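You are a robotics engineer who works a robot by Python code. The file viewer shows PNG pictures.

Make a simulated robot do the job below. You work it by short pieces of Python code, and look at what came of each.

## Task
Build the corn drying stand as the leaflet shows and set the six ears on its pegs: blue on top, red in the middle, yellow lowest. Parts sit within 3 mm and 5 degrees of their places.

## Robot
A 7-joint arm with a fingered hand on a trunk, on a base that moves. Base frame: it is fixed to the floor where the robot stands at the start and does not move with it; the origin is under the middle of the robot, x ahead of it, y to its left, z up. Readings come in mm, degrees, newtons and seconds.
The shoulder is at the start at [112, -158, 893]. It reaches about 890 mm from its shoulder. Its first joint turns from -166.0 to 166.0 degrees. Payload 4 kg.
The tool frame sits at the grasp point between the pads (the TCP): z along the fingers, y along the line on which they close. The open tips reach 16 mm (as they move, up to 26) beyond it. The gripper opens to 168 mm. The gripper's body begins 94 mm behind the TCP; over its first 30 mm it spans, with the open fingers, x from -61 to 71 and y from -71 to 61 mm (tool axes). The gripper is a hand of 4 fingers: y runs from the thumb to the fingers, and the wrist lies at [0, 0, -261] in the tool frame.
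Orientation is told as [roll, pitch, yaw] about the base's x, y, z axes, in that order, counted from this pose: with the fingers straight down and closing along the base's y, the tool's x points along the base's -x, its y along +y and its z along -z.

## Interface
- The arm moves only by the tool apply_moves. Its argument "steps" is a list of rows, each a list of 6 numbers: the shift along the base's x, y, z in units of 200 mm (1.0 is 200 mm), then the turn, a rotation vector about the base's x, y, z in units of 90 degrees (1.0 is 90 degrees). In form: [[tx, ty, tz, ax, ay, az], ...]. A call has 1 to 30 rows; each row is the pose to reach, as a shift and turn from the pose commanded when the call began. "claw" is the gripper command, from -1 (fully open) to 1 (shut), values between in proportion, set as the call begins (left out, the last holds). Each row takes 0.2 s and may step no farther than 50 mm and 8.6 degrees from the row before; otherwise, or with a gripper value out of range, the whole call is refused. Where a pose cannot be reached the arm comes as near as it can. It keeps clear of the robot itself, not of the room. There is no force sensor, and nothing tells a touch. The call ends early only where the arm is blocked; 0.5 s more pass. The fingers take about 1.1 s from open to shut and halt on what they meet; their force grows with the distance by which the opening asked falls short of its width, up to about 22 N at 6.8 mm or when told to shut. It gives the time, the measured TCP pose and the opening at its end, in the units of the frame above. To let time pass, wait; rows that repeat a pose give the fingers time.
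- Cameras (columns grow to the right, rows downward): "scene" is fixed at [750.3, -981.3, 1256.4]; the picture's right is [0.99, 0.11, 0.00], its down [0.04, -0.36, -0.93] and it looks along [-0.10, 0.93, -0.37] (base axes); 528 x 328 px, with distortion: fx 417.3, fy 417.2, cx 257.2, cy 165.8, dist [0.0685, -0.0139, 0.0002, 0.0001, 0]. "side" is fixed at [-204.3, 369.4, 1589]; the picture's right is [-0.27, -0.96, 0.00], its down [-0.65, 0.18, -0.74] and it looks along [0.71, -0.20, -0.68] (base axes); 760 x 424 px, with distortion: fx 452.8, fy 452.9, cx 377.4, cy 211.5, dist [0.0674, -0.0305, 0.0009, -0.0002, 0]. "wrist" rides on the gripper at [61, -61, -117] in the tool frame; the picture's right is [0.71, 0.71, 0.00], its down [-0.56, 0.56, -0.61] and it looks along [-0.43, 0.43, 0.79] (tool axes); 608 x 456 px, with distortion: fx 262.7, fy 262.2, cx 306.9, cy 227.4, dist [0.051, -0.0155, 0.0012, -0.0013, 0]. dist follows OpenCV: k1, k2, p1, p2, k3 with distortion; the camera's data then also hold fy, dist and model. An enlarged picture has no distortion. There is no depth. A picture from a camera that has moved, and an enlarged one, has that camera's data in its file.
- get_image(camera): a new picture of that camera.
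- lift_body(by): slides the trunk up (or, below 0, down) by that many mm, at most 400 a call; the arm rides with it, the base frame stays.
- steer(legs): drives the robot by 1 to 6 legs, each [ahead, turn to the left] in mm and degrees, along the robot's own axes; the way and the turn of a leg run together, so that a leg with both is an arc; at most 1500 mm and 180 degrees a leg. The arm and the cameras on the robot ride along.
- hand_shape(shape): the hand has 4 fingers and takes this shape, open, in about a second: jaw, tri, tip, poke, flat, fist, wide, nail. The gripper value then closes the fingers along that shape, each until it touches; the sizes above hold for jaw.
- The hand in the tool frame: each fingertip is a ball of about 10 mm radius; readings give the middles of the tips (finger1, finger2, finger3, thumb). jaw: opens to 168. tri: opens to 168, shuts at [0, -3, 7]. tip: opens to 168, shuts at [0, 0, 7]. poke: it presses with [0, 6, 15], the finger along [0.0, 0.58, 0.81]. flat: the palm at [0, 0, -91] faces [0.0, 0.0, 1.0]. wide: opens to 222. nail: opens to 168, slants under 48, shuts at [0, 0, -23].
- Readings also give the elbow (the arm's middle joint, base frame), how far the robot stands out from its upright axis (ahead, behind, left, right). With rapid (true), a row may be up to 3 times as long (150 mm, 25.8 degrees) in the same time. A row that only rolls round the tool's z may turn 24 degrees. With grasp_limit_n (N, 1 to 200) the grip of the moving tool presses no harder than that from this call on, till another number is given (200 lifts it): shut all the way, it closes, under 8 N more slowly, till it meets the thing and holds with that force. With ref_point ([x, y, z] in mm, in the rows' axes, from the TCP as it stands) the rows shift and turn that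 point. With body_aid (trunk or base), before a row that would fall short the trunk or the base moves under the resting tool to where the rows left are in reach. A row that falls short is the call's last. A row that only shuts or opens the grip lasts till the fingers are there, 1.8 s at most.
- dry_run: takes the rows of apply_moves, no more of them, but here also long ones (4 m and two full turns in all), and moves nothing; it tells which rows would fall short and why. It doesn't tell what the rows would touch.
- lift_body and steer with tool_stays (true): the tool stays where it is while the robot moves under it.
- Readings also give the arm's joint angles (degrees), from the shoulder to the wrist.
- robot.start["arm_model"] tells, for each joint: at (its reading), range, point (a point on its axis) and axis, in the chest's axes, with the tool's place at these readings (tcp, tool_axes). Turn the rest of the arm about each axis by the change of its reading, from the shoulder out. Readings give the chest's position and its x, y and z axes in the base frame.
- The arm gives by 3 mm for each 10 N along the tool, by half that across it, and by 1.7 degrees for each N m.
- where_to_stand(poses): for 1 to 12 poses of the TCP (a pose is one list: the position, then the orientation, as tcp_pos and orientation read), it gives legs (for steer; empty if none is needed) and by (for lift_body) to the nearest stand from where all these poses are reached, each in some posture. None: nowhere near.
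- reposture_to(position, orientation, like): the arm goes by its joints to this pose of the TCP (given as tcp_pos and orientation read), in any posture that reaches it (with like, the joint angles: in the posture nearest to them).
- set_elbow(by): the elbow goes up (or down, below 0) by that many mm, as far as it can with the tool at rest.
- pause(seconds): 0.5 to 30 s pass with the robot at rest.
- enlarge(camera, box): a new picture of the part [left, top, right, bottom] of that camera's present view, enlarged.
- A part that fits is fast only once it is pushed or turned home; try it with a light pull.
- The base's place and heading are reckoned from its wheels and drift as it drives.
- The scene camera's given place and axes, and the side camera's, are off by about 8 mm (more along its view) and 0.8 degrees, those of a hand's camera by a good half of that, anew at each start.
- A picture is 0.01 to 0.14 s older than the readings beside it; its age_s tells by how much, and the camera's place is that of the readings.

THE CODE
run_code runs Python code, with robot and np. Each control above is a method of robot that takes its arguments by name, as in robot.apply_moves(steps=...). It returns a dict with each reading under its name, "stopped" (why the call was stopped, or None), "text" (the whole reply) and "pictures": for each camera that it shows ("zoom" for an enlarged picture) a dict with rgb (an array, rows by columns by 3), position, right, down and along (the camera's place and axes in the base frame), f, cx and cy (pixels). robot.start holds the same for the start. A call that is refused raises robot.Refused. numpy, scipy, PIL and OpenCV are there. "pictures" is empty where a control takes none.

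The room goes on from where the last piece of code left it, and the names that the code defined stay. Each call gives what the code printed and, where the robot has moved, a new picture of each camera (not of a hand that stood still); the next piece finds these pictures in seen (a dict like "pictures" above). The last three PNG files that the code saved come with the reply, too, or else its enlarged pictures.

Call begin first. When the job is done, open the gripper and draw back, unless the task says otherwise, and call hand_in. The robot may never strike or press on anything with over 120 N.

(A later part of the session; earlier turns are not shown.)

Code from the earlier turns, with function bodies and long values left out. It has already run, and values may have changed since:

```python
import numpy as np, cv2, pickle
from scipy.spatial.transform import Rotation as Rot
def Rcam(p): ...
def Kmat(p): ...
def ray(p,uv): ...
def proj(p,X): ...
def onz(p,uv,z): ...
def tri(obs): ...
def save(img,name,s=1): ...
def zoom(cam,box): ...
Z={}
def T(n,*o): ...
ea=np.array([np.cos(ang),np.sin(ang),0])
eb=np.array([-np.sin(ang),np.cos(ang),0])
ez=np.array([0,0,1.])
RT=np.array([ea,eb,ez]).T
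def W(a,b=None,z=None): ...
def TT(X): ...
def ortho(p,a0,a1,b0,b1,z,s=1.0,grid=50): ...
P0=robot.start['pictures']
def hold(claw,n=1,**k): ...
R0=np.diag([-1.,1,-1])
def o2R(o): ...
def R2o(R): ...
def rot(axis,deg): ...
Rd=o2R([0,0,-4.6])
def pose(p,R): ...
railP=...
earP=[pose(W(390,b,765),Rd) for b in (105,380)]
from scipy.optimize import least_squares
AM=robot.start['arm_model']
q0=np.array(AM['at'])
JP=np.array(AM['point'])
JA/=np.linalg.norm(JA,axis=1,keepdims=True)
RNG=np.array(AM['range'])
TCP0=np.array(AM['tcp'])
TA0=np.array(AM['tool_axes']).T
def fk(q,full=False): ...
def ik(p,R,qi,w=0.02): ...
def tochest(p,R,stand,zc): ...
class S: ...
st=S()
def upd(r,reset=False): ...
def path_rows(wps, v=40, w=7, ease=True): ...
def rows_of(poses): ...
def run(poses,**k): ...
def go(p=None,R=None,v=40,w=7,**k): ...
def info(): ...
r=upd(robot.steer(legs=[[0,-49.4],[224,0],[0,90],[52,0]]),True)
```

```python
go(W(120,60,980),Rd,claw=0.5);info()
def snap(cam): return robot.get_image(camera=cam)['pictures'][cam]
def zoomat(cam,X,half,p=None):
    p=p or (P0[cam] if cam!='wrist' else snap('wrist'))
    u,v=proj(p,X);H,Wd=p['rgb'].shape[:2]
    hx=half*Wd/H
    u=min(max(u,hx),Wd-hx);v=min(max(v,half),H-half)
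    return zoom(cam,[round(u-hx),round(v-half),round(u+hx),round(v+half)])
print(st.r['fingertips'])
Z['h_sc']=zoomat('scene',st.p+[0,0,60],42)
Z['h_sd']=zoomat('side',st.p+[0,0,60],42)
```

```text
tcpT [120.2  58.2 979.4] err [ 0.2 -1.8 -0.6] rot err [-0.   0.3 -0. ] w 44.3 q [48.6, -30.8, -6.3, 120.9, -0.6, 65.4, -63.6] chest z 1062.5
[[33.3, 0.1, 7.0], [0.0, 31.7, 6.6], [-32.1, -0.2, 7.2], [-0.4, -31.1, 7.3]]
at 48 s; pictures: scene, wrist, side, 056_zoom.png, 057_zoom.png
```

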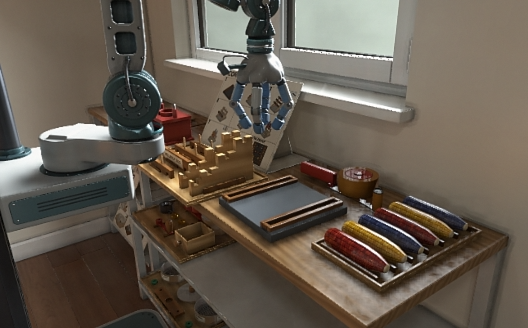

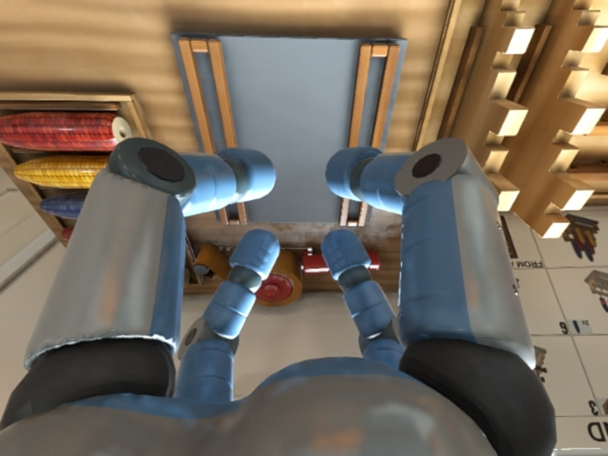

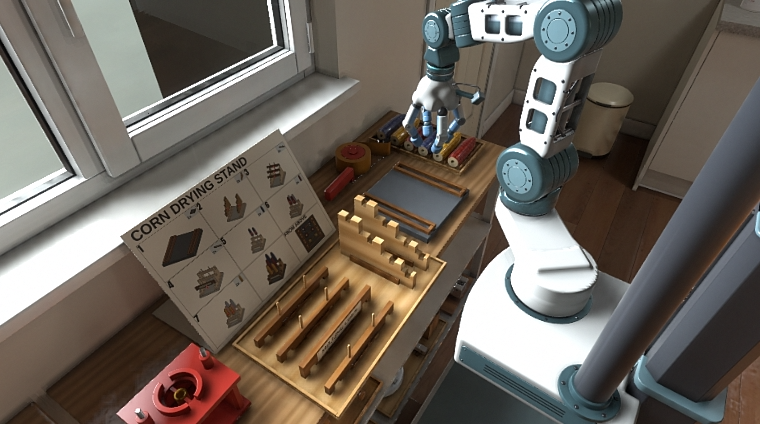

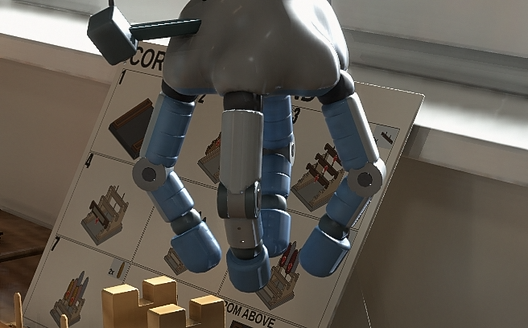

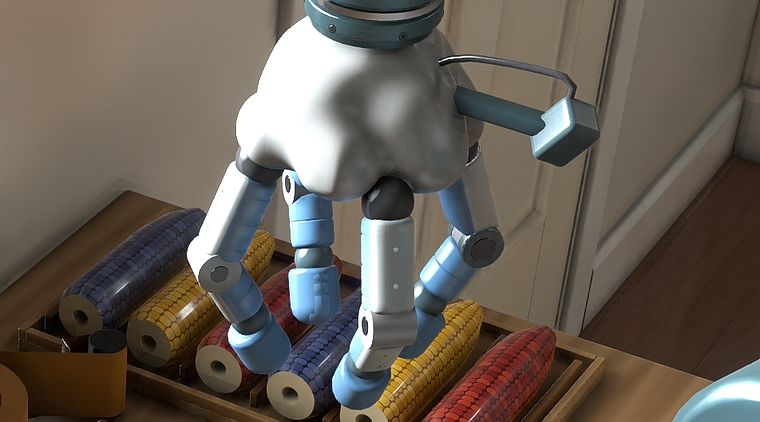

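```python
def TP(n,a,b):
    X,e=tri([(P0['scene'],a),(P0['side'],b)]);print(n,TT(X),e)
TP('sill right front top',(402,111),(360,80))
TP('leaflet top right',(303,83),(279,129))
TP('leaflet top left',(228,69),(121,236))
TP('tape top',(358,174),(352,152))
TP('tape roller top',(377,191),(388,139))
views=[]
def view(a,b,z,yaw=0,ta=0,tb=0,**k):
    R=rot(ea,ta)@rot(eb,tb)@rot(ez,yaw)@Rd
    go(W(a,b,z),R,**k)
    p=snap('wrist');p['tp']=st.p.copy();p['tR']=st.R.copy();views.append(p)
    print(len(views)-1,end=' ');info()
    return p
view(120,110,950,claw=-1)
view(120,110,950,yaw=50)
view(120,110,950,yaw=-50)
save(np.hstack([v['rgb'] for v in views]),'v.png')
```

```text
sill right front top [253.3 390.5 987.4] [9.3, 9.3]
leaflet top right [-103.4  367.2 1011.8] [5.0, 5.0]
leaflet top left [-521.   343.7 1010.9] [1.4, 1.4]
tape top [161.  359.7 795.1] [4.2, 4.2]
tape roller top [275.9 304.6 800.1] [4.8, 4.8]
0 tcpT [119.2 109.5 952.4] err [-0.8 -0.5  2.4] rot err [-0.1  0.2 -0. ] w 163.9 q [44.9, -28.7, 5.0, 114.4, -0.4, 60.8, -62.3] chest z 1062.5
1 tcpT [119.3 107.5 949.6] err [-0.7 -2.5 -0.4] rot err [ 0.2 -0.1  0.1] w 167.8 q [50.7, -37.1, 6.4, 112.9, 0.0, 60.5, -110.1] chest z 1062.5
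2 tcpT [118.8 108.6 949.7] err [-1.2 -1.4 -0.3] rot err [ 0.2 -0.2 -0.1] w 167.8 q [36.7, -17.1, 2.7, 117.3, 0.4, 59.9, -16.3] chest z 1062.5
at 55 s; pictures: scene, wrist, side, v.png
```

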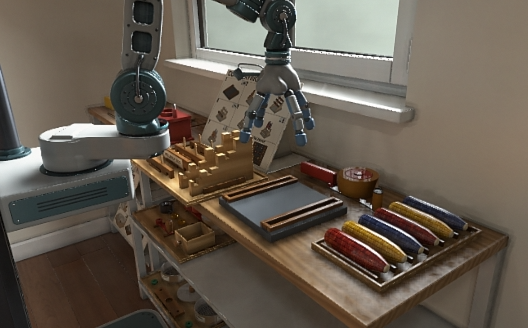

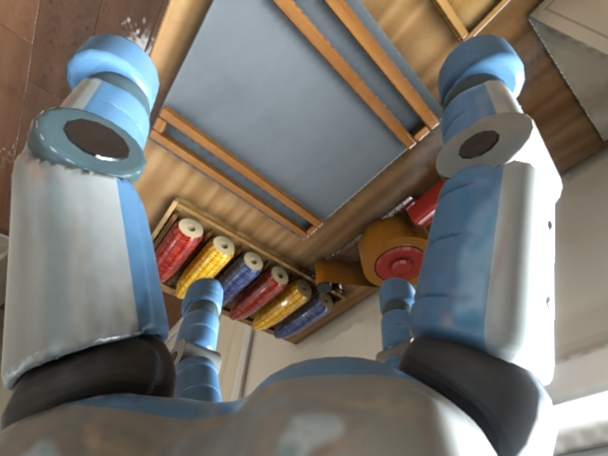

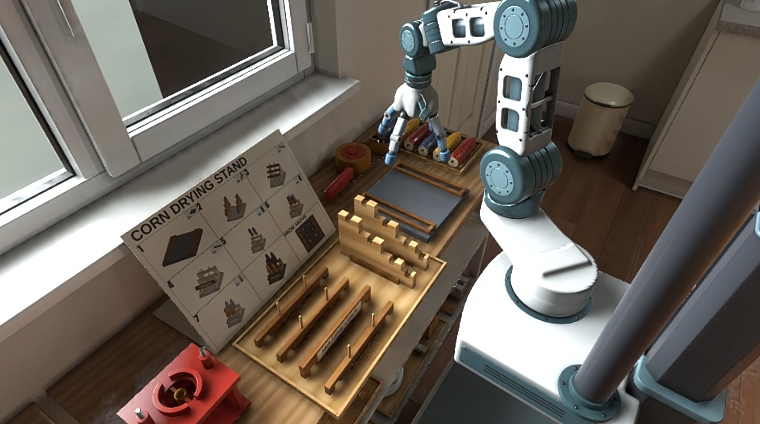

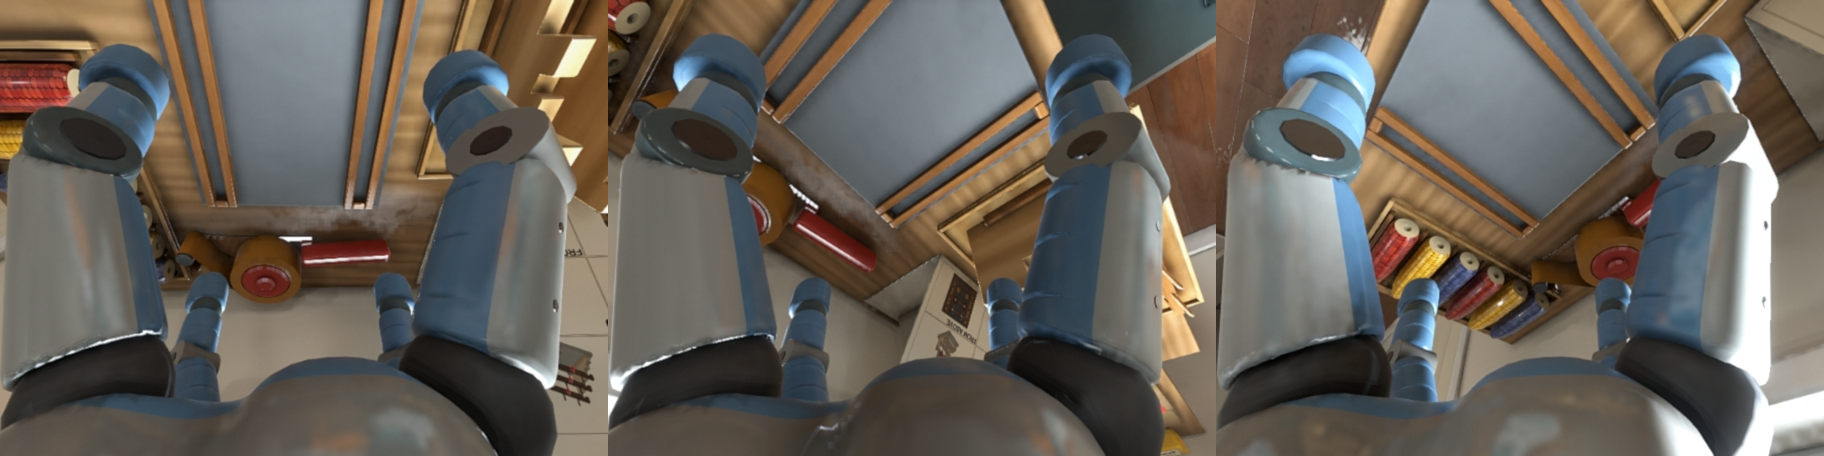

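```python
go(W(60,60,990),Rd)
go(W(-310,80,990),Rd)
def lookpose(camT,tgtT,roll=0,off=-12):
    # pose of the tool so that the camera at camT sees tgt 'off' deg from its axis (toward image top)
    c=W(camT);d=W(tgtT)-c;d/=np.linalg.norm(d)
    rt=np.cross(ez,d);rt/=np.linalg.norm(rt)   # image right (image is upside down)
    dn=np.cross(d,rt)
    Rc=np.array([rt,dn,d]).T
    Rc=rot(d,roll)@Rc
    Rc=Rc@rot([1,0,0],off)
    R=Rc@RCT.T
    return c-R@PCT,R
p=views[0];RCT=p['tR'].T@Rcam(p).T;PCT=p['tR'].T@(p['position']-p['tp'])
print(np.round(RCT,3).tolist(),PCT)
L=[]
for cam,roll in [((-310,10,1040),0),((-310,10,1040),35),((-310,10,1040),-35),((-420,30,1040),0),((-200,20,1060),0),((-310,70,1110),0),((-310,-40,980),0),((-330,60,1010),0)]:
    pp,R=lookpose(cam,(-310,275,860),roll)
    d=robot.dry_run(steps=rows_of([(pp,R)]))
    print(TT(pp),R2o(R),R[:,2]@RT,d['text'][:150]);L.append((pp,R))
```

```text
[[0.708, -0.558, -0.433], [0.707, 0.558, 0.436], [-0.002, -0.614, 0.789]] [  59.9  -59.5 -115.1]
[-309.4  140.6  982.3] [ 22.1 -20.7  -8.8] [ 0.   0.5 -0.9] every row is in reach
fingertips at the last pose, as now bent (base frame): [[356.0, 373.0, 943.0], [444.0, 448.0, 1009.0], [530.0, 346.0, 1011.0], [
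[-294.8  137.8  978.2] [ 36.4   4.4 -30.9] [-0.2  0.5 -0.8] every row is in reach
fingertips at the last pose, as now bent (base frame): [[369.0, 397.0, 980.0], [492.0, 411.0, 1028.0], [530.0, 300.0, 966.0], [4
[-324.2  138.2  978.8] [ -5.6 -36.5  24.9] [ 0.3  0.5 -0.8] every row is in reach
fingertips at the last pose, as now bent (base frame): [[365.0, 337.0, 917.0], [399.0, 456.0, 966.0], [501.0, 400.0, 1030.0], [4
[-365.8  149.2  983.2] [ 22.4 -20.9 -33. ] [ 0.2  0.5 -0.9] every row is in reach
fingertips at the last pose, as now bent (base frame): [[340.0, 455.0, 944.0], [451.0, 487.0, 1011.0], [487.0, 359.0, 1012.0], [
[-250.5  138.6  998.8] [ 20.8 -19.7  15. ] [-0.2  0.4 -0.9] every row is in reach
fingertips at the last pose, as now bent (base frame): [[393.0, 292.0, 961.0], [445.0, 397.0, 1024.0], [564.0, 337.0, 1025.0], [
[-309.4  178.9 1017.7] [ 9.5 -9.5 -5.5] [ 0.   0.2 -1. ] every row is in reach
fingertips at the last pose, as now bent (base frame): [[379.0, 392.0, 995.0], [477.0, 476.0, 1026.0], [563.0, 375.0, 1028.0], [
[-309.4  100.3  954. ] [ 33.6 -29.  -13.6] [ 0.   0.7 -0.7] every row is in reach
fingertips at the last pose, as now bent (base frame): [[334.0, 354.0, 903.0], [407.0, 417.0, 994.0], [493.0, 315.0, 995.0], [42
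[-317.3  189.3  951. ] [ 21.6 -20.3 -13.9] [ 0.   0.5 -0.9] every row is in reach
fingertips at the last pose, as now bent (base frame): [[390.0, 419.0, 912.0], [485.0, 485.0, 977.0], [560.0, 376.0, 979.0], [46
at 60 s; pictures: scene, wrist, side
```

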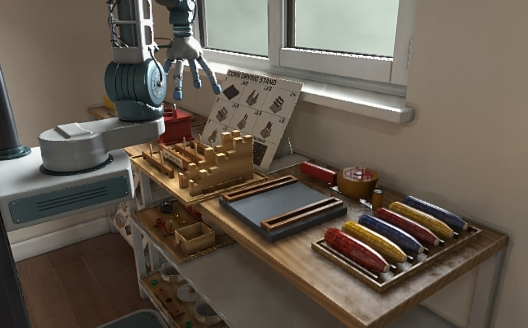

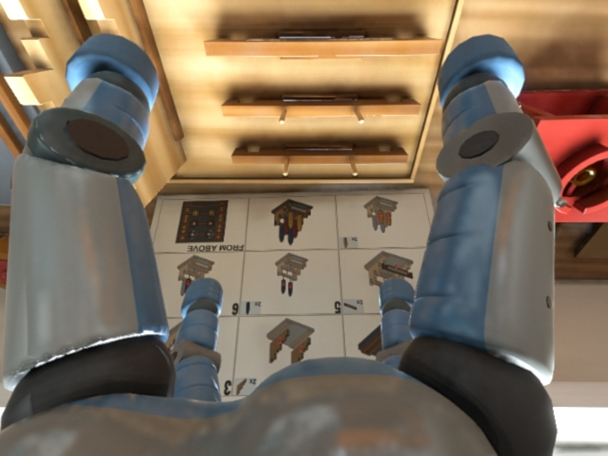

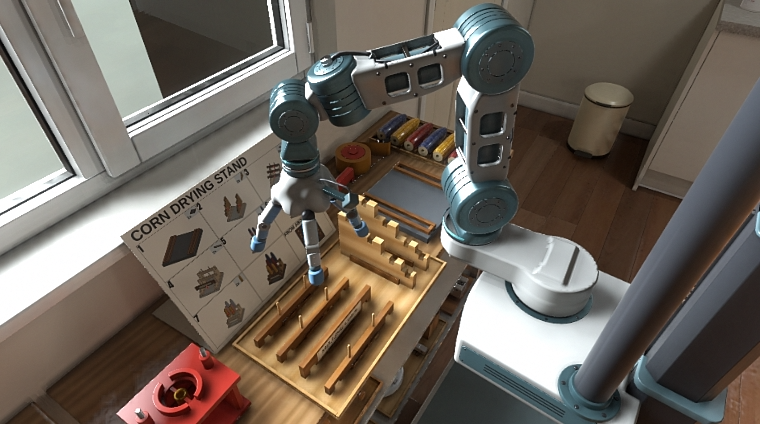

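```python
def wsnap():
    p=snap('wrist');p['tp']=st.p.copy();p['tR']=st.R.copy();return p
def wzoom(box):
    p=zoom('wrist',box);p['tp']=st.p.copy();p['tR']=st.R.copy();return p
cal=[]
cal.append((wsnap(),wzoom([140,110,470,358])))
for pp,R in L:
    go(pp,R);robot.pause(seconds=0.5);upd(robot.pause(seconds=0.5))
    cal.append((wsnap(),wzoom([140,40,470,288])));info()
save(np.vstack([np.hstack([c[1]['rgb'] for c in cal[i:i+3]]) for i in (0,3,6)]),'v.png',0.8)
```

```text
tcpT [-310.3  139.3  982.7] err [-0.9 -1.2  0.4] rot err [-0.1 -0.2 -0.3] w 167.8 q [-10.4, -49.5, -9.0, 132.1, 31.8, 36.0, -10.1] chest z 1063.8
tcpT [-296.3  135.3  978. ] err [-1.5 -2.5 -0.2] rot err [-0.2 -0.2  0.1] w 167.8 q [4.3, -57.4, -17.0, 143.0, 16.7, 19.9, 23.9] chest z 1063.7
tcpT [-326.4  137.5  978.5] err [-2.2 -0.6 -0.3] rot err [-0.2  0.1 -0.1] w 167.8 q [-13.1, -60.0, 7.5, 121.1, 53.1, 42.0, -41.1] chest z 1063.7
tcpT [-368.   147.1  983.4] err [-2.2 -2.1  0.2] rot err [ 0.1 -0.3  0.1] w 167.8 q [-15.8, -52.4, 12.4, 108.9, 49.3, 48.1, 5.4] chest z 1063.7
tcpT [-252.7  137.1 1000.2] err [-2.2 -1.6  1.4] rot err [ 0.  -0.  -0.1] w 167.8 q [14.8, -60.5, -15.5, 132.4, 12.2, 35.7, -33.4] chest z 1063.7
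tcpT [-311.4  176.4 1017.4] err [-2.  -2.5 -0.3] rot err [0.2 0.1 0.2] w 167.8 q [1.1, -46.3, 6.3, 101.0, 19.9, 61.5, -19.7] chest z 1063.7
tcpT [-310.3   98.8  952.7] err [-0.9 -1.6 -1.3] rot err [-0.  0.  0.] w 167.8 q [-6.2, -81.1, -4.5, 146.9, 48.4, 24.0, 14.9] chest z 1063.8
tcpT [-318.4  187.8  949.3] err [-1.  -1.5 -1.7] rot err [ 0.3 -0.3  0.3] w 167.8 q [4.8, -63.1, 10.8, 116.5, 31.7, 33.7, -5.3] chest z 1063.5
at 84 s; pictures: scene, wrist, side, v.png
```

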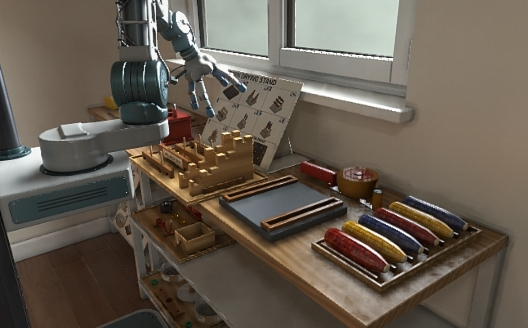

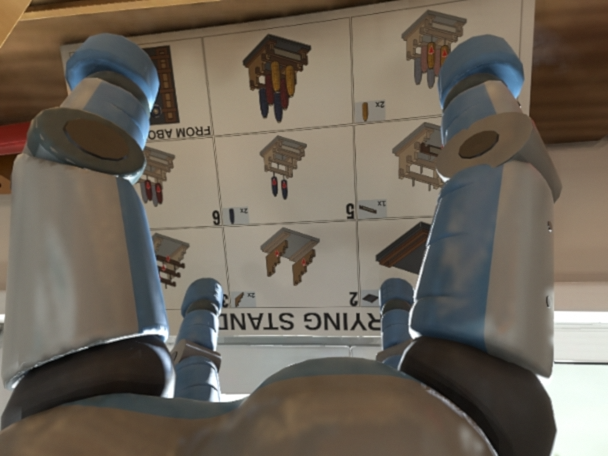

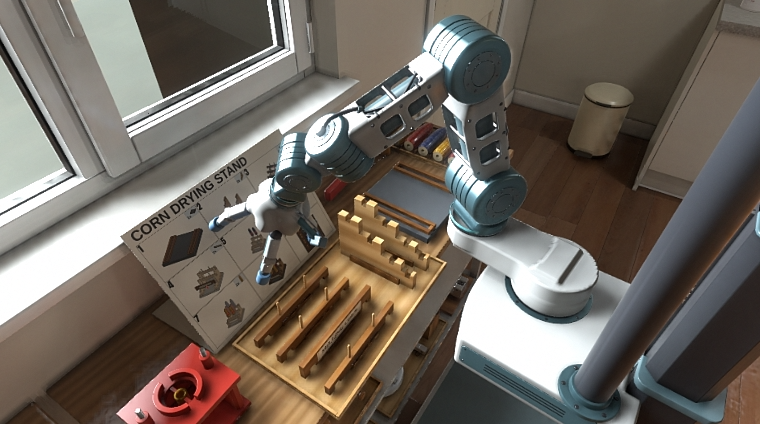

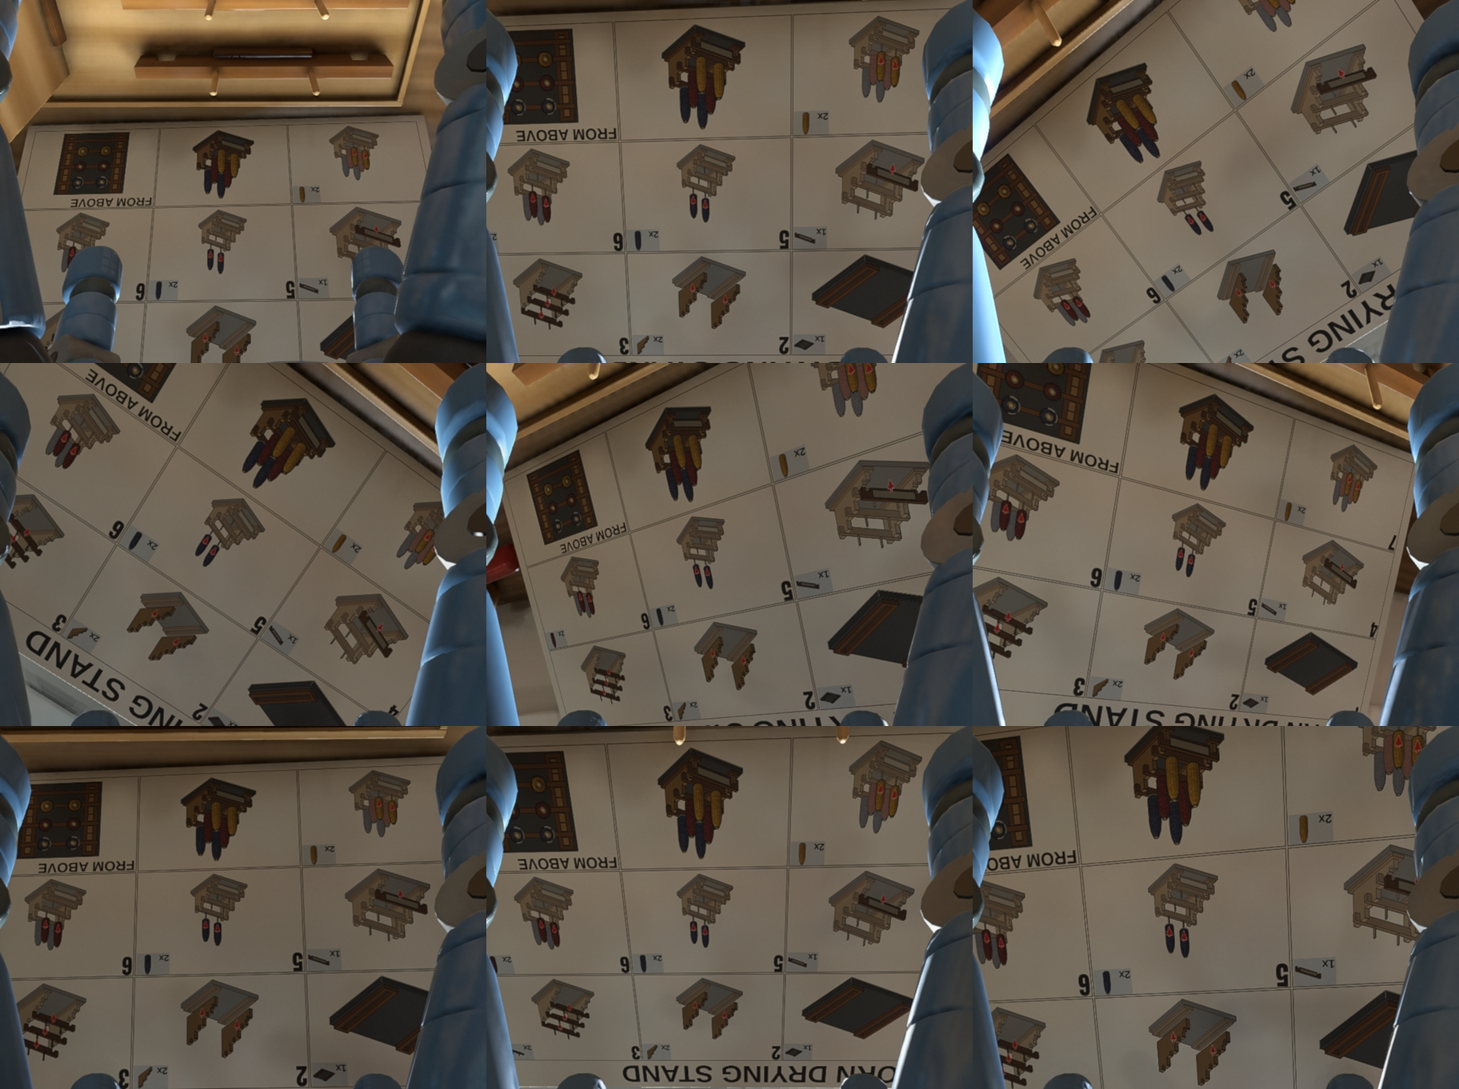

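```python
go(*L[6]);upd(robot.pause(seconds=0.5))
pw=wsnap()
def gam(im,g=0.6): return (255*(im/255.)**g).astype(np.uint8)
ims=[]
for box in [[222,45,342,135],[140,45,260,135],[355,110,475,200],[140,195,260,285]]:
    ims.append(gam(wzoom(box)['rgb'][::-1,::-1]))
save(np.vstack([np.hstack(ims[:2]),np.hstack(ims[2:])]),'v.png',1.3)
```

```text
at 86 s; pictures: scene, wrist, side, v.png
```

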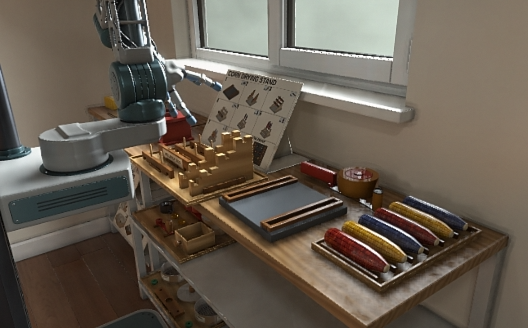

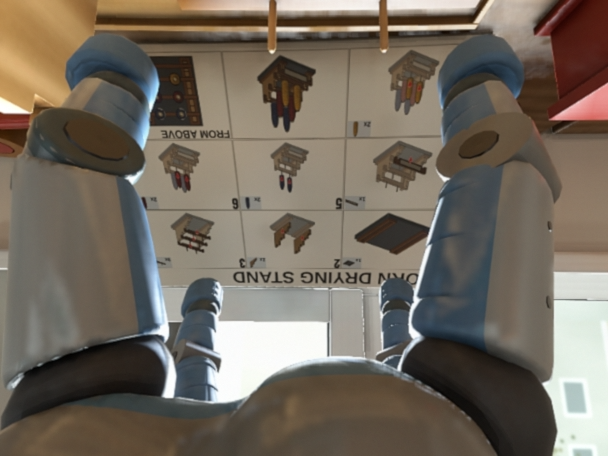

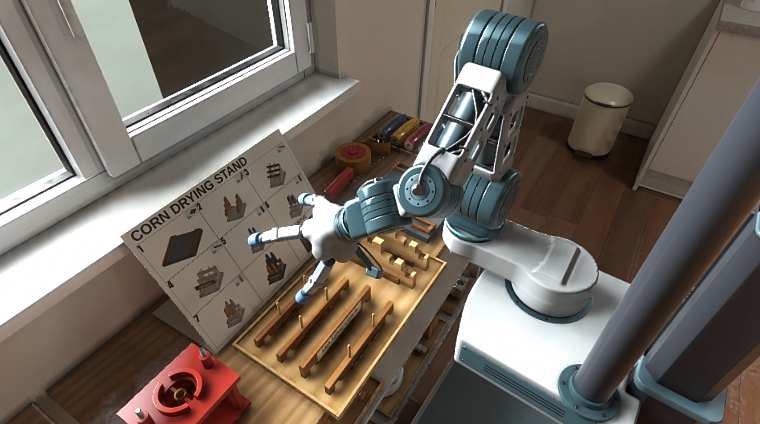

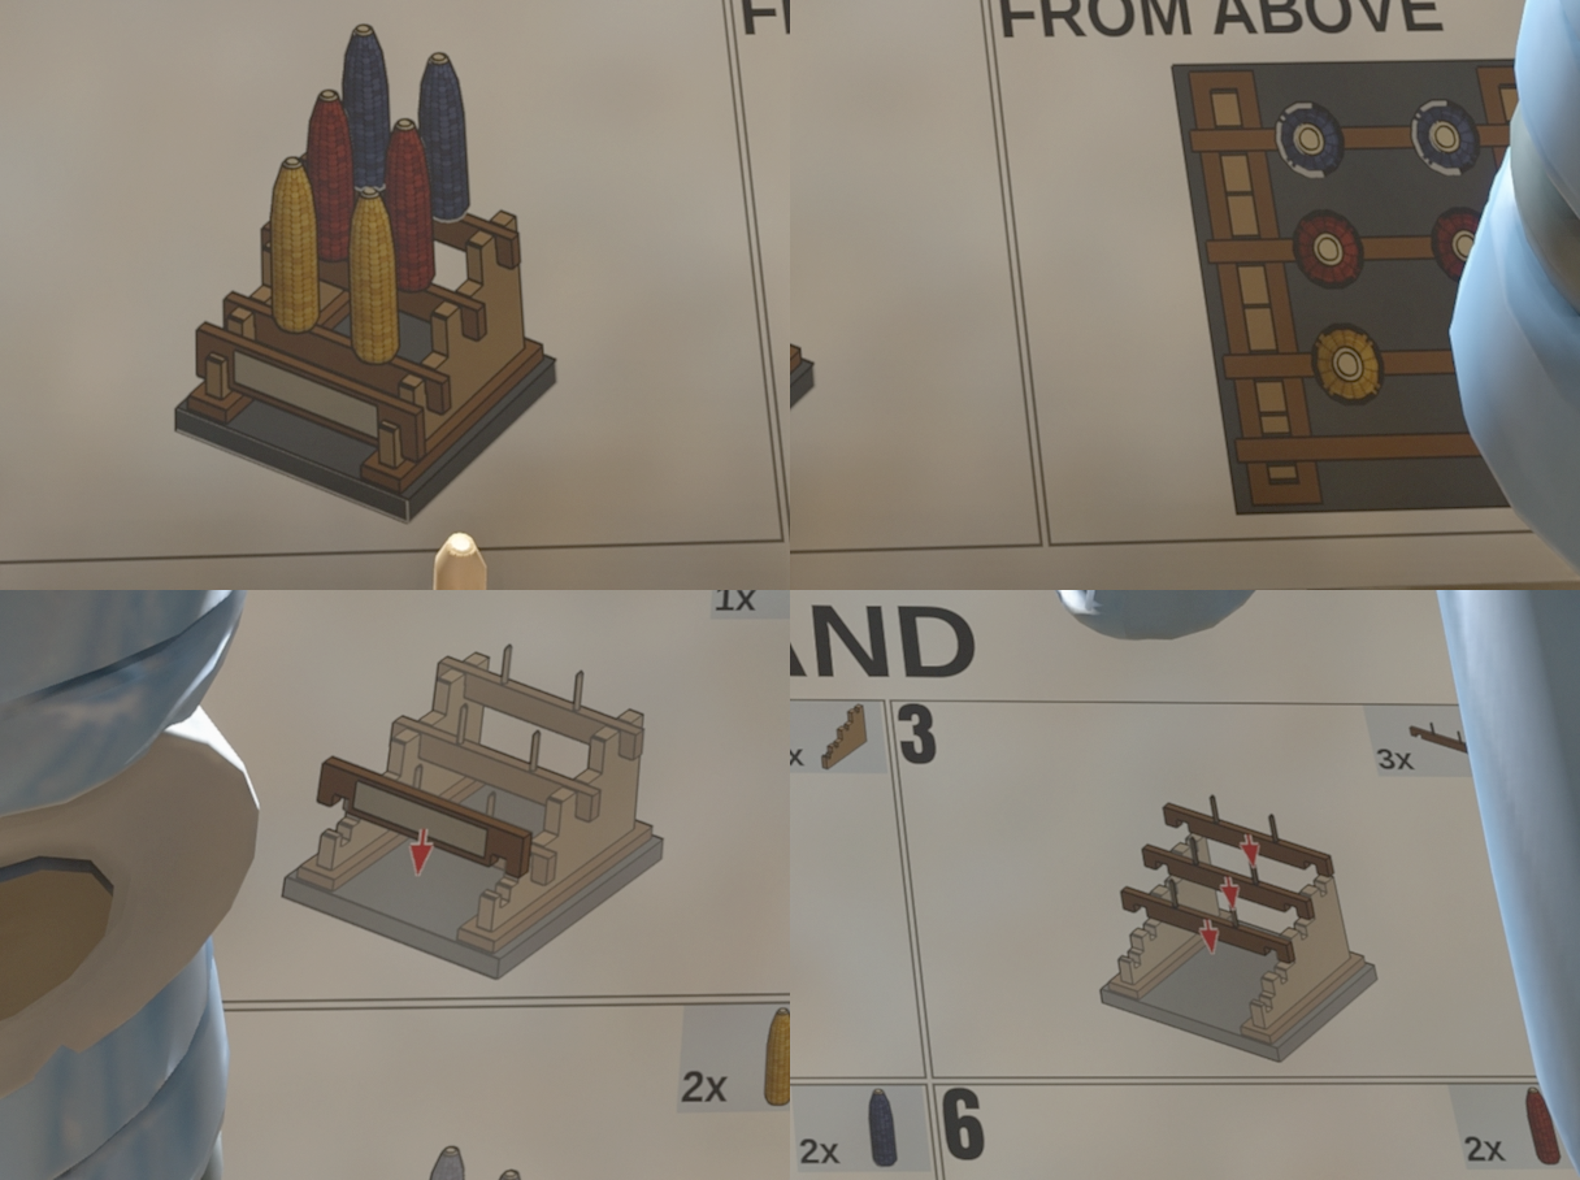

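```python
from scipy.sparse import lil_matrix
# leaflet plane guess (table frame)
LO=W(-510,205,741);LU=W(-103,225,741)-LO;LU/=np.linalg.norm(LU);LV=W(-521,343.7,1011)-LO;LV-=LU*(LU@LV);LV/=np.linalg.norm(LV)
sc=2.0
gu,gv=np.meshgrid(np.arange(-20,440,1/sc),np.arange(320,-10,-1/sc))
GX=LO+gu[...,None]*LU+gv[...,None]*LV
def rect(p):
    uv=proj(p,GX.reshape(-1,3)).reshape(GX.shape[:2]+(2,)).astype(np.float32)
    return cv2.remap(cv2.cvtColor(p['rgb'],cv2.COLOR_RGB2GRAY),uv[...,0],uv[...,1],cv2.INTER_CUBIC),uv
imgs=[c[1] for c in cal]
RS=[rect(p) for p in imgs]
sift=cv2.SIFT_create(contrastThreshold=0.02)
ref=6
k0,d0=sift.detectAndCompute(RS[ref][0],None)
pts=cv2.goodFeaturesToTrack(RS[ref][0],400,0.03,14,blockSize=9)[:,0]
def bil(M,xy): return cv2.remap(M,xy[None,:,0].astype(np.float32),xy[None,:,1].astype(np.float32),cv2.INTER_LINEAR)[0]
def track(im):
    k,d=sift.detectAndCompute(im,None)
    m=[a for a,b in cv2.BFMatcher().knnMatch(d0,d,k=2) if a.distance<0.8*b.distance]
    A=np.float32([k0[x.queryIdx].pt for x in m]);B=np.float32([k[x.trainIdx].pt for x in m])
    H,inl=cv2.findHomography(A,B,cv2.RANSAC,2.0)
    wim=cv2.warpPerspective(im,H,im.shape[::-1],flags=cv2.WARP_INVERSE_MAP|cv2.INTER_CUBIC)
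    out={}
    for j,(x,y) in enumerate(pts.astype(int)):
        if min(x,y)<25 or x>im.shape[1]-25 or y>im.shape[0]-25: continue
        t=RS[ref][0][y-16:y+17,x-16:x+17];s=wim[y-20:y+21,x-20:x+21]
        if s.min()==0 or t.min()==0: continue
        c=cv2.matchTemplate(s,t,cv2.TM_CCOEFF_NORMED);iy,ix=np.unravel_index(c.argmax(),c.shape)
        if c.max()<0.9 or min(ix,iy)==0 or max(ix,iy)==8: continue
        dx=0.5*(c[iy,ix-1]-c[iy,ix+1])/(c[iy,ix-1]-2*c[iy,ix]+c[iy,ix+1]);dy=0.5*(c[iy-1,ix]-c[iy+1,ix])/(c[iy-1,ix]-2*c[iy,ix]+c[iy+1,ix])
        if np.hypot(ix-4+dx,iy-4+dy)>2: continue
        out[j]=cv2.perspectiveTransform(np.array([[[x+ix-4+dx,y+iy-4+dy]]]),H)[0,0]
    return out,int(inl.sum())
def grid2X(xy): return LO+(-20+xy[0]/sc)*LU+(320-xy[1]/sc)*LV
OBS=[]
for i,p in enumerate(imgs):
    o,n=track(RS[i][0]);print(i,n,len(o))
    for j,xy in o.items(): OBS.append((i,j,*proj(p,grid2X(xy))))
OBS=np.array(OBS)
cnt=np.bincount(OBS[:,1].astype(int));OBS=OBS[cnt[OBS[:,1].astype(int)]>=4]
ids=np.unique(OBS[:,1]).astype(int);idx={j:n for n,j in enumerate(ids)}
oi=OBS[:,0].astype(int);oj=np.array([idx[int(j)] for j in OBS[:,1]])
X0=np.array([grid2X(pts[j].astype(int)) for j in ids])
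nv=len(imgs)
def camfix(p,he,d=np.zeros(6)):
    Rt=Rot.from_rotvec(d[3:]).as_matrix()@p['tR'];pt=p['tp']+d[:3]
    Rc=Rt@Rot.from_rotvec(he[3:]).as_matrix()@RCT
    return pt+Rt@(PCT+he[:3]),Rc
def res(x):
    he=x[:6];D=x[6:6+6*nv].reshape(nv,6);X=x[6+6*nv:].reshape(-1,3)
    out=np.zeros((len(OBS),2))
    for i,p in enumerate(imgs):
        c,Rc=camfix(p,he,D[i]);m=oi==i
        Y=(X[oj[m]]-c)@Rc
        out[m]=Y[:,:2]/Y[:,2:]*p['f']+[p['cx'],p['cy']]-OBS[m,2:]
    return np.r_[out.ravel()/0.3,(D/[.6,.6,.6,.0025,.0025,.0025]).ravel(),he/[4,4,4,.008,.008,.008]]
x0=np.r_[np.zeros(6+6*nv),X0.ravel()]
sol=least_squares(res,x0,x_scale='jac',loss='soft_l1',f_scale=2,max_nfev=25)
HE=sol.x[:6];print('he',HE[:3],np.degrees(HE[3:]).round(2),'rms px',np.sqrt(np.mean(sol.fun[:2*len(OBS)]**2))*.3)
D=sol.x[6:6+6*nv].reshape(nv,6);print(np.c_[D[:,:3],np.degrees(D[:,3:])].round(2).tolist())
C=np.linalg.inv(sol.jac.T@sol.jac);print(np.sqrt(np.diag(C))[:3],np.degrees(np.sqrt(np.diag(C))[3:6]).round(2).tolist())
LX=sol.x[6+6*nv:].reshape(-1,3);print(np.linalg.svd(LX-LX.mean(0))[1]/np.sqrt(len(LX)))
for p in imgs[:4]: print(p['tR'].T@(p['position']-p['tp']),np.degrees(Rot.from_matrix(p['tR'].T@Rcam(p).T@RCT.T).as_rotvec()))
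```

```text
0 447 129
1 641 166
2 560 141
3 601 137
4 501 160
5 554 155
6 1759 191
7 584 168
8 394 109
he [3.2 2.9 1. ] [ 0.1 -0.1 -0.2] rms px 0.035789880442545725
[[-0.52, 0.4, -0.4, -0.0, -0.03, 0.03], [0.23, 0.05, -0.33, 0.09, -0.02, 0.12], [0.22, 0.13, -0.17, 0.05, -0.02, 0.03], [0.05, -0.63, 0.45, -0.0, -0.08, 0.06], [0.06, 0.17, -0.47, -0.04, -0.0, 0.03], [-0.12, -0.17, -0.33, 0.01, 0.02, -0.0], [1.33, -0.04, 0.3, -0.17, -0.0, -0.15], [-0.41, 0.07, 0.59, 0.08, 0.01, 0.02], [-0.49, -0.03, 0.38, -0.06, 0.09, -0.07]]
[0.9 0.8 1.3] [0.13, 0.13, 0.16]
[102.2  67.2   0. ]
[  60.3  -61.7 -116.2] [0.  0.1 0. ]
[  59.6  -61.  -114.9] [-0.  -0.1 -0.1]
[  60.8  -60.5 -116.4] [ 0.  -0.1  0.1]
[  60.5  -61.4 -115.9] [-0.  -0.1  0. ]
at 86 s; pictures: none, as the robot has not moved
```

```python
# mean given mounting
allp=[c[0] for c in cal]+views
PN=np.array([61.,-61,-117]);PNm=np.mean([p['tR'].T@(p['position']-p['tp']) for p in allp],0)
RN=Rot.from_matrix([p['tR'].T@Rcam(p).T for p in allp]).mean().as_matrix();print(PNm)
PTRUE=PCT+HE[:3];RTRUE=Rot.from_rotvec(HE[3:]).as_matrix()@RCT
def fixw(p):
    # corrected wrist picture: tool pose = mean of tcp reading and camera reading
    R2=Rcam(p).T@RN.T
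    Rt=Rot.from_matrix([p['tR'],R2]).mean().as_matrix()
    pt=(p['tp']+p['position']-Rt@PNm)/2
    q=dict(p);Rc=Rt@RTRUE
    q.update(position=pt+Rt@PTRUE,right=Rc[:,0],down=Rc[:,1],along=Rc[:,2],tp=pt,tR=Rt);return q
def ws(): return fixw(wsnap())
def wz(box): return fixw(wzoom(box))
def settle(): return upd(robot.pause(seconds=0.5))
V={}
def look(name,cam,tgt,roll=0,off=-15,box=[140,20,470,268],via=None):
    pp,R=lookpose(cam,tgt,roll,off)
    assert TT(pp)[2]>905,TT(pp)
    go(pp,R);settle();V[name]=wz(box);print(name,end=' ');info()
def lookd(name,a,b,z,R,box=[140,20,470,268]):
    go(W(a,b,z),R);settle();V[name]=wz(box);print(name,end=' ');info()
lookd('r1',-340,30,960,Rd)
lookd('r2',-340,-20,960,rot(ea,-15)@Rd)
lookd('w1',-140,20,990,rot(ea,-10)@Rd)
lookd('w2',-150,70,990,rot(ez,-80)@Rd)
save(np.vstack([np.hstack([V[k]['rgb'] for k in ks]) for ks in (['r1','r2'],['w1','w2'])]),'v.png',1.2)
```

```text
[  60.2  -60.4 -116.1]
r1 tcpT [-341.1   28.6  961.2] err [-1.1 -1.4  1.2] rot err [ 0.  -0.3  0.1] w 167.8 q [11.3, -69.8, 6.0, 111.4, 0.3, 62.8, 11.8] chest z 1063.8
r2 tcpT [-340.4  -23.   961. ] err [-0.4 -3.   1. ] rot err [-0.1 -0.   0. ] w 167.8 q [10.2, -59.4, 9.7, 109.8, -30.8, 67.9, 30.7] chest z 1063.8
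w1 tcpT [-140.8   17.9  990.6] err [-0.8 -2.1  0.6] rot err [-0.1  0.1 -0.1] w 167.8 q [34.6, -61.5, -5.8, 119.7, -16.7, 74.7, -3.7] chest z 1063.8
w2 tcpT [-150.    67.8  989.6] err [-0.  -2.2 -0.4] rot err [-0.  -0.2 -0.1] w 167.8 q [25.7, -55.9, -9.7, 122.6, 0.4, 67.2, 63.5] chest z 1064.0
at 97 s; pictures: scene, wrist, side, v.png
```

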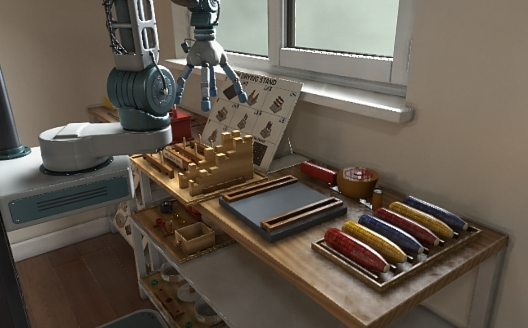

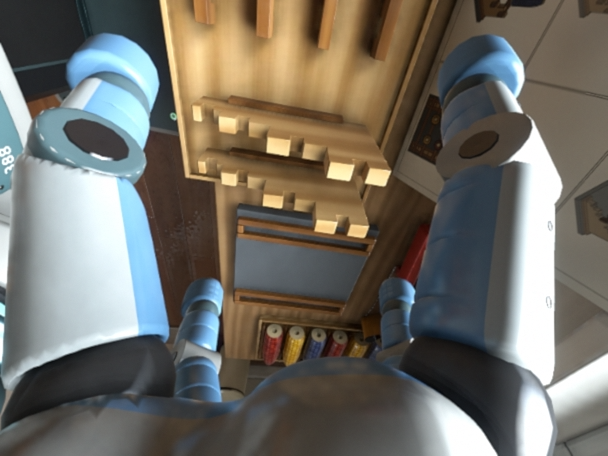

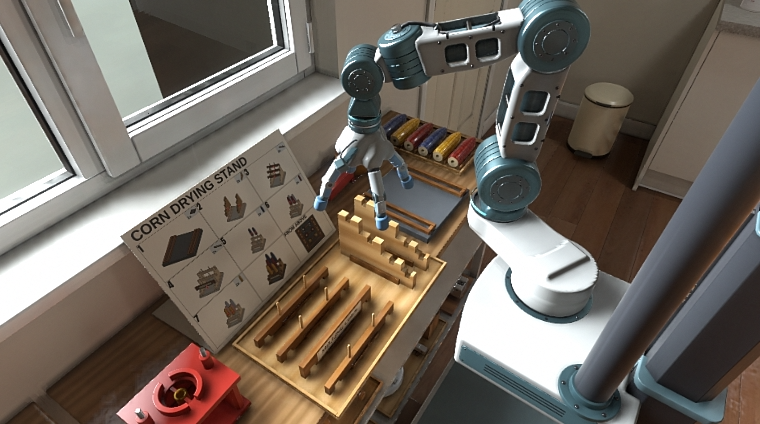

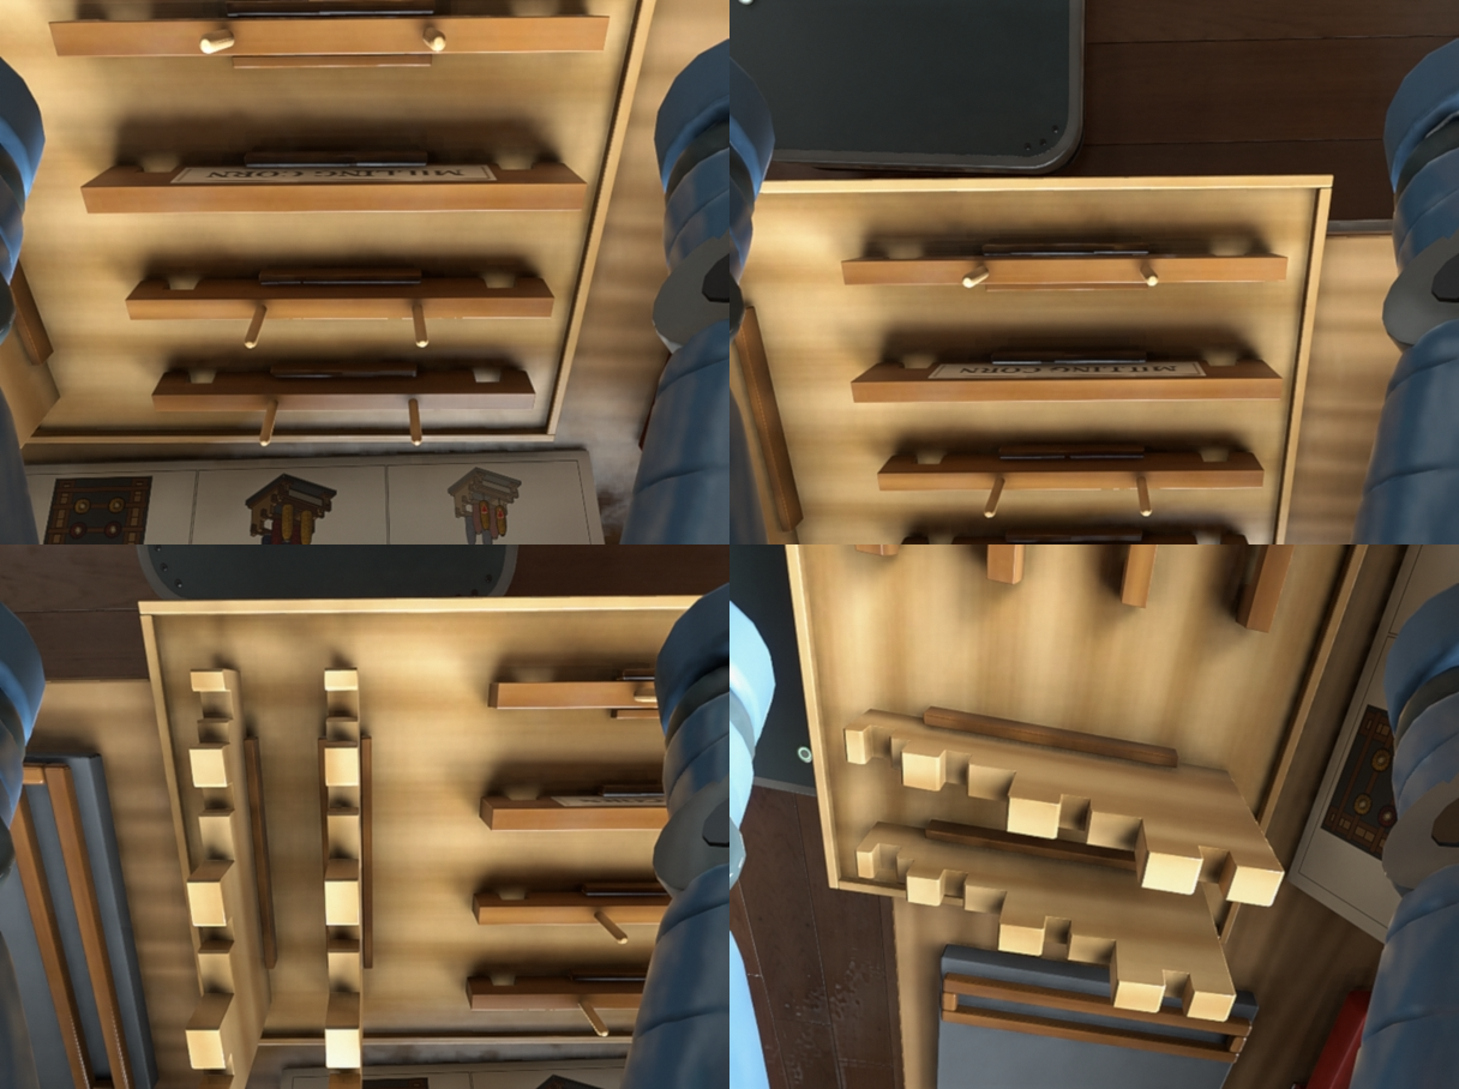

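```python
lookd('w3',-100,70,990,rot(ez,-0)@Rd)
lookd('w4',-10,70,980,rot(ez,85)@Rd)
lookd('b1',120,30,960,rot(ea,-12)@Rd,box=[120,0,490,278])
lookd('b2',120,110,960,rot(ez,-88)@rot(ea,-12)@Rd,box=[120,0,490,278])
lookd('b3',120,110,960,rot(ez,80)@rot(ea,-12)@Rd,box=[120,0,490,278])
save(np.vstack([np.hstack([V[k]['rgb'][:454,:606] for k in ks]) for ks in (['w3','w4'],['b1','b2'],['b3','b3'])]),'v.png',1.2)
```

```text
w3 tcpT [-101.    68.1  990.7] err [-1.  -1.9  0.7] rot err [ 0. -0. -0.] w 167.8 q [37.7, -62.0, -7.9, 120.7, -0.2, 67.3, -22.0] chest z 1064.0
w4 tcpT [-12.3  69.5 981.3] err [-2.3 -0.5  1.3] rot err [0.  0.  0.1] w 167.8 q [53.1, -64.1, -4.2, 118.8, 0.1, 65.4, -120.6] chest z 1064.0
b1 tcpT [119.2  27.7 959.8] err [-0.8 -2.3 -0.2] rot err [ 0.  -0.1  0. ] w 167.8 q [56.4, -46.0, 3.5, 115.7, 8.4, 72.3, -64.7] chest z 1064.0
b2 tcpT [118.7 108.7 958.8] err [-1.3 -1.3 -1.2] rot err [-0.1  0.1  0.2] w 167.8 q [39.8, -7.8, 9.5, 108.9, -25.3, 66.9, 32.3] chest z 1063.3
b3 tcpT [119.2 109.3 960.3] err [-0.8 -0.7  0.3] rot err [-0.1  0.1  0. ] w 167.8 q [55.4, -58.0, 9.7, 108.4, 25.5, 61.9, -146.4] chest z 1063.3
at 118 s; pictures: scene, wrist, side, v.png
```

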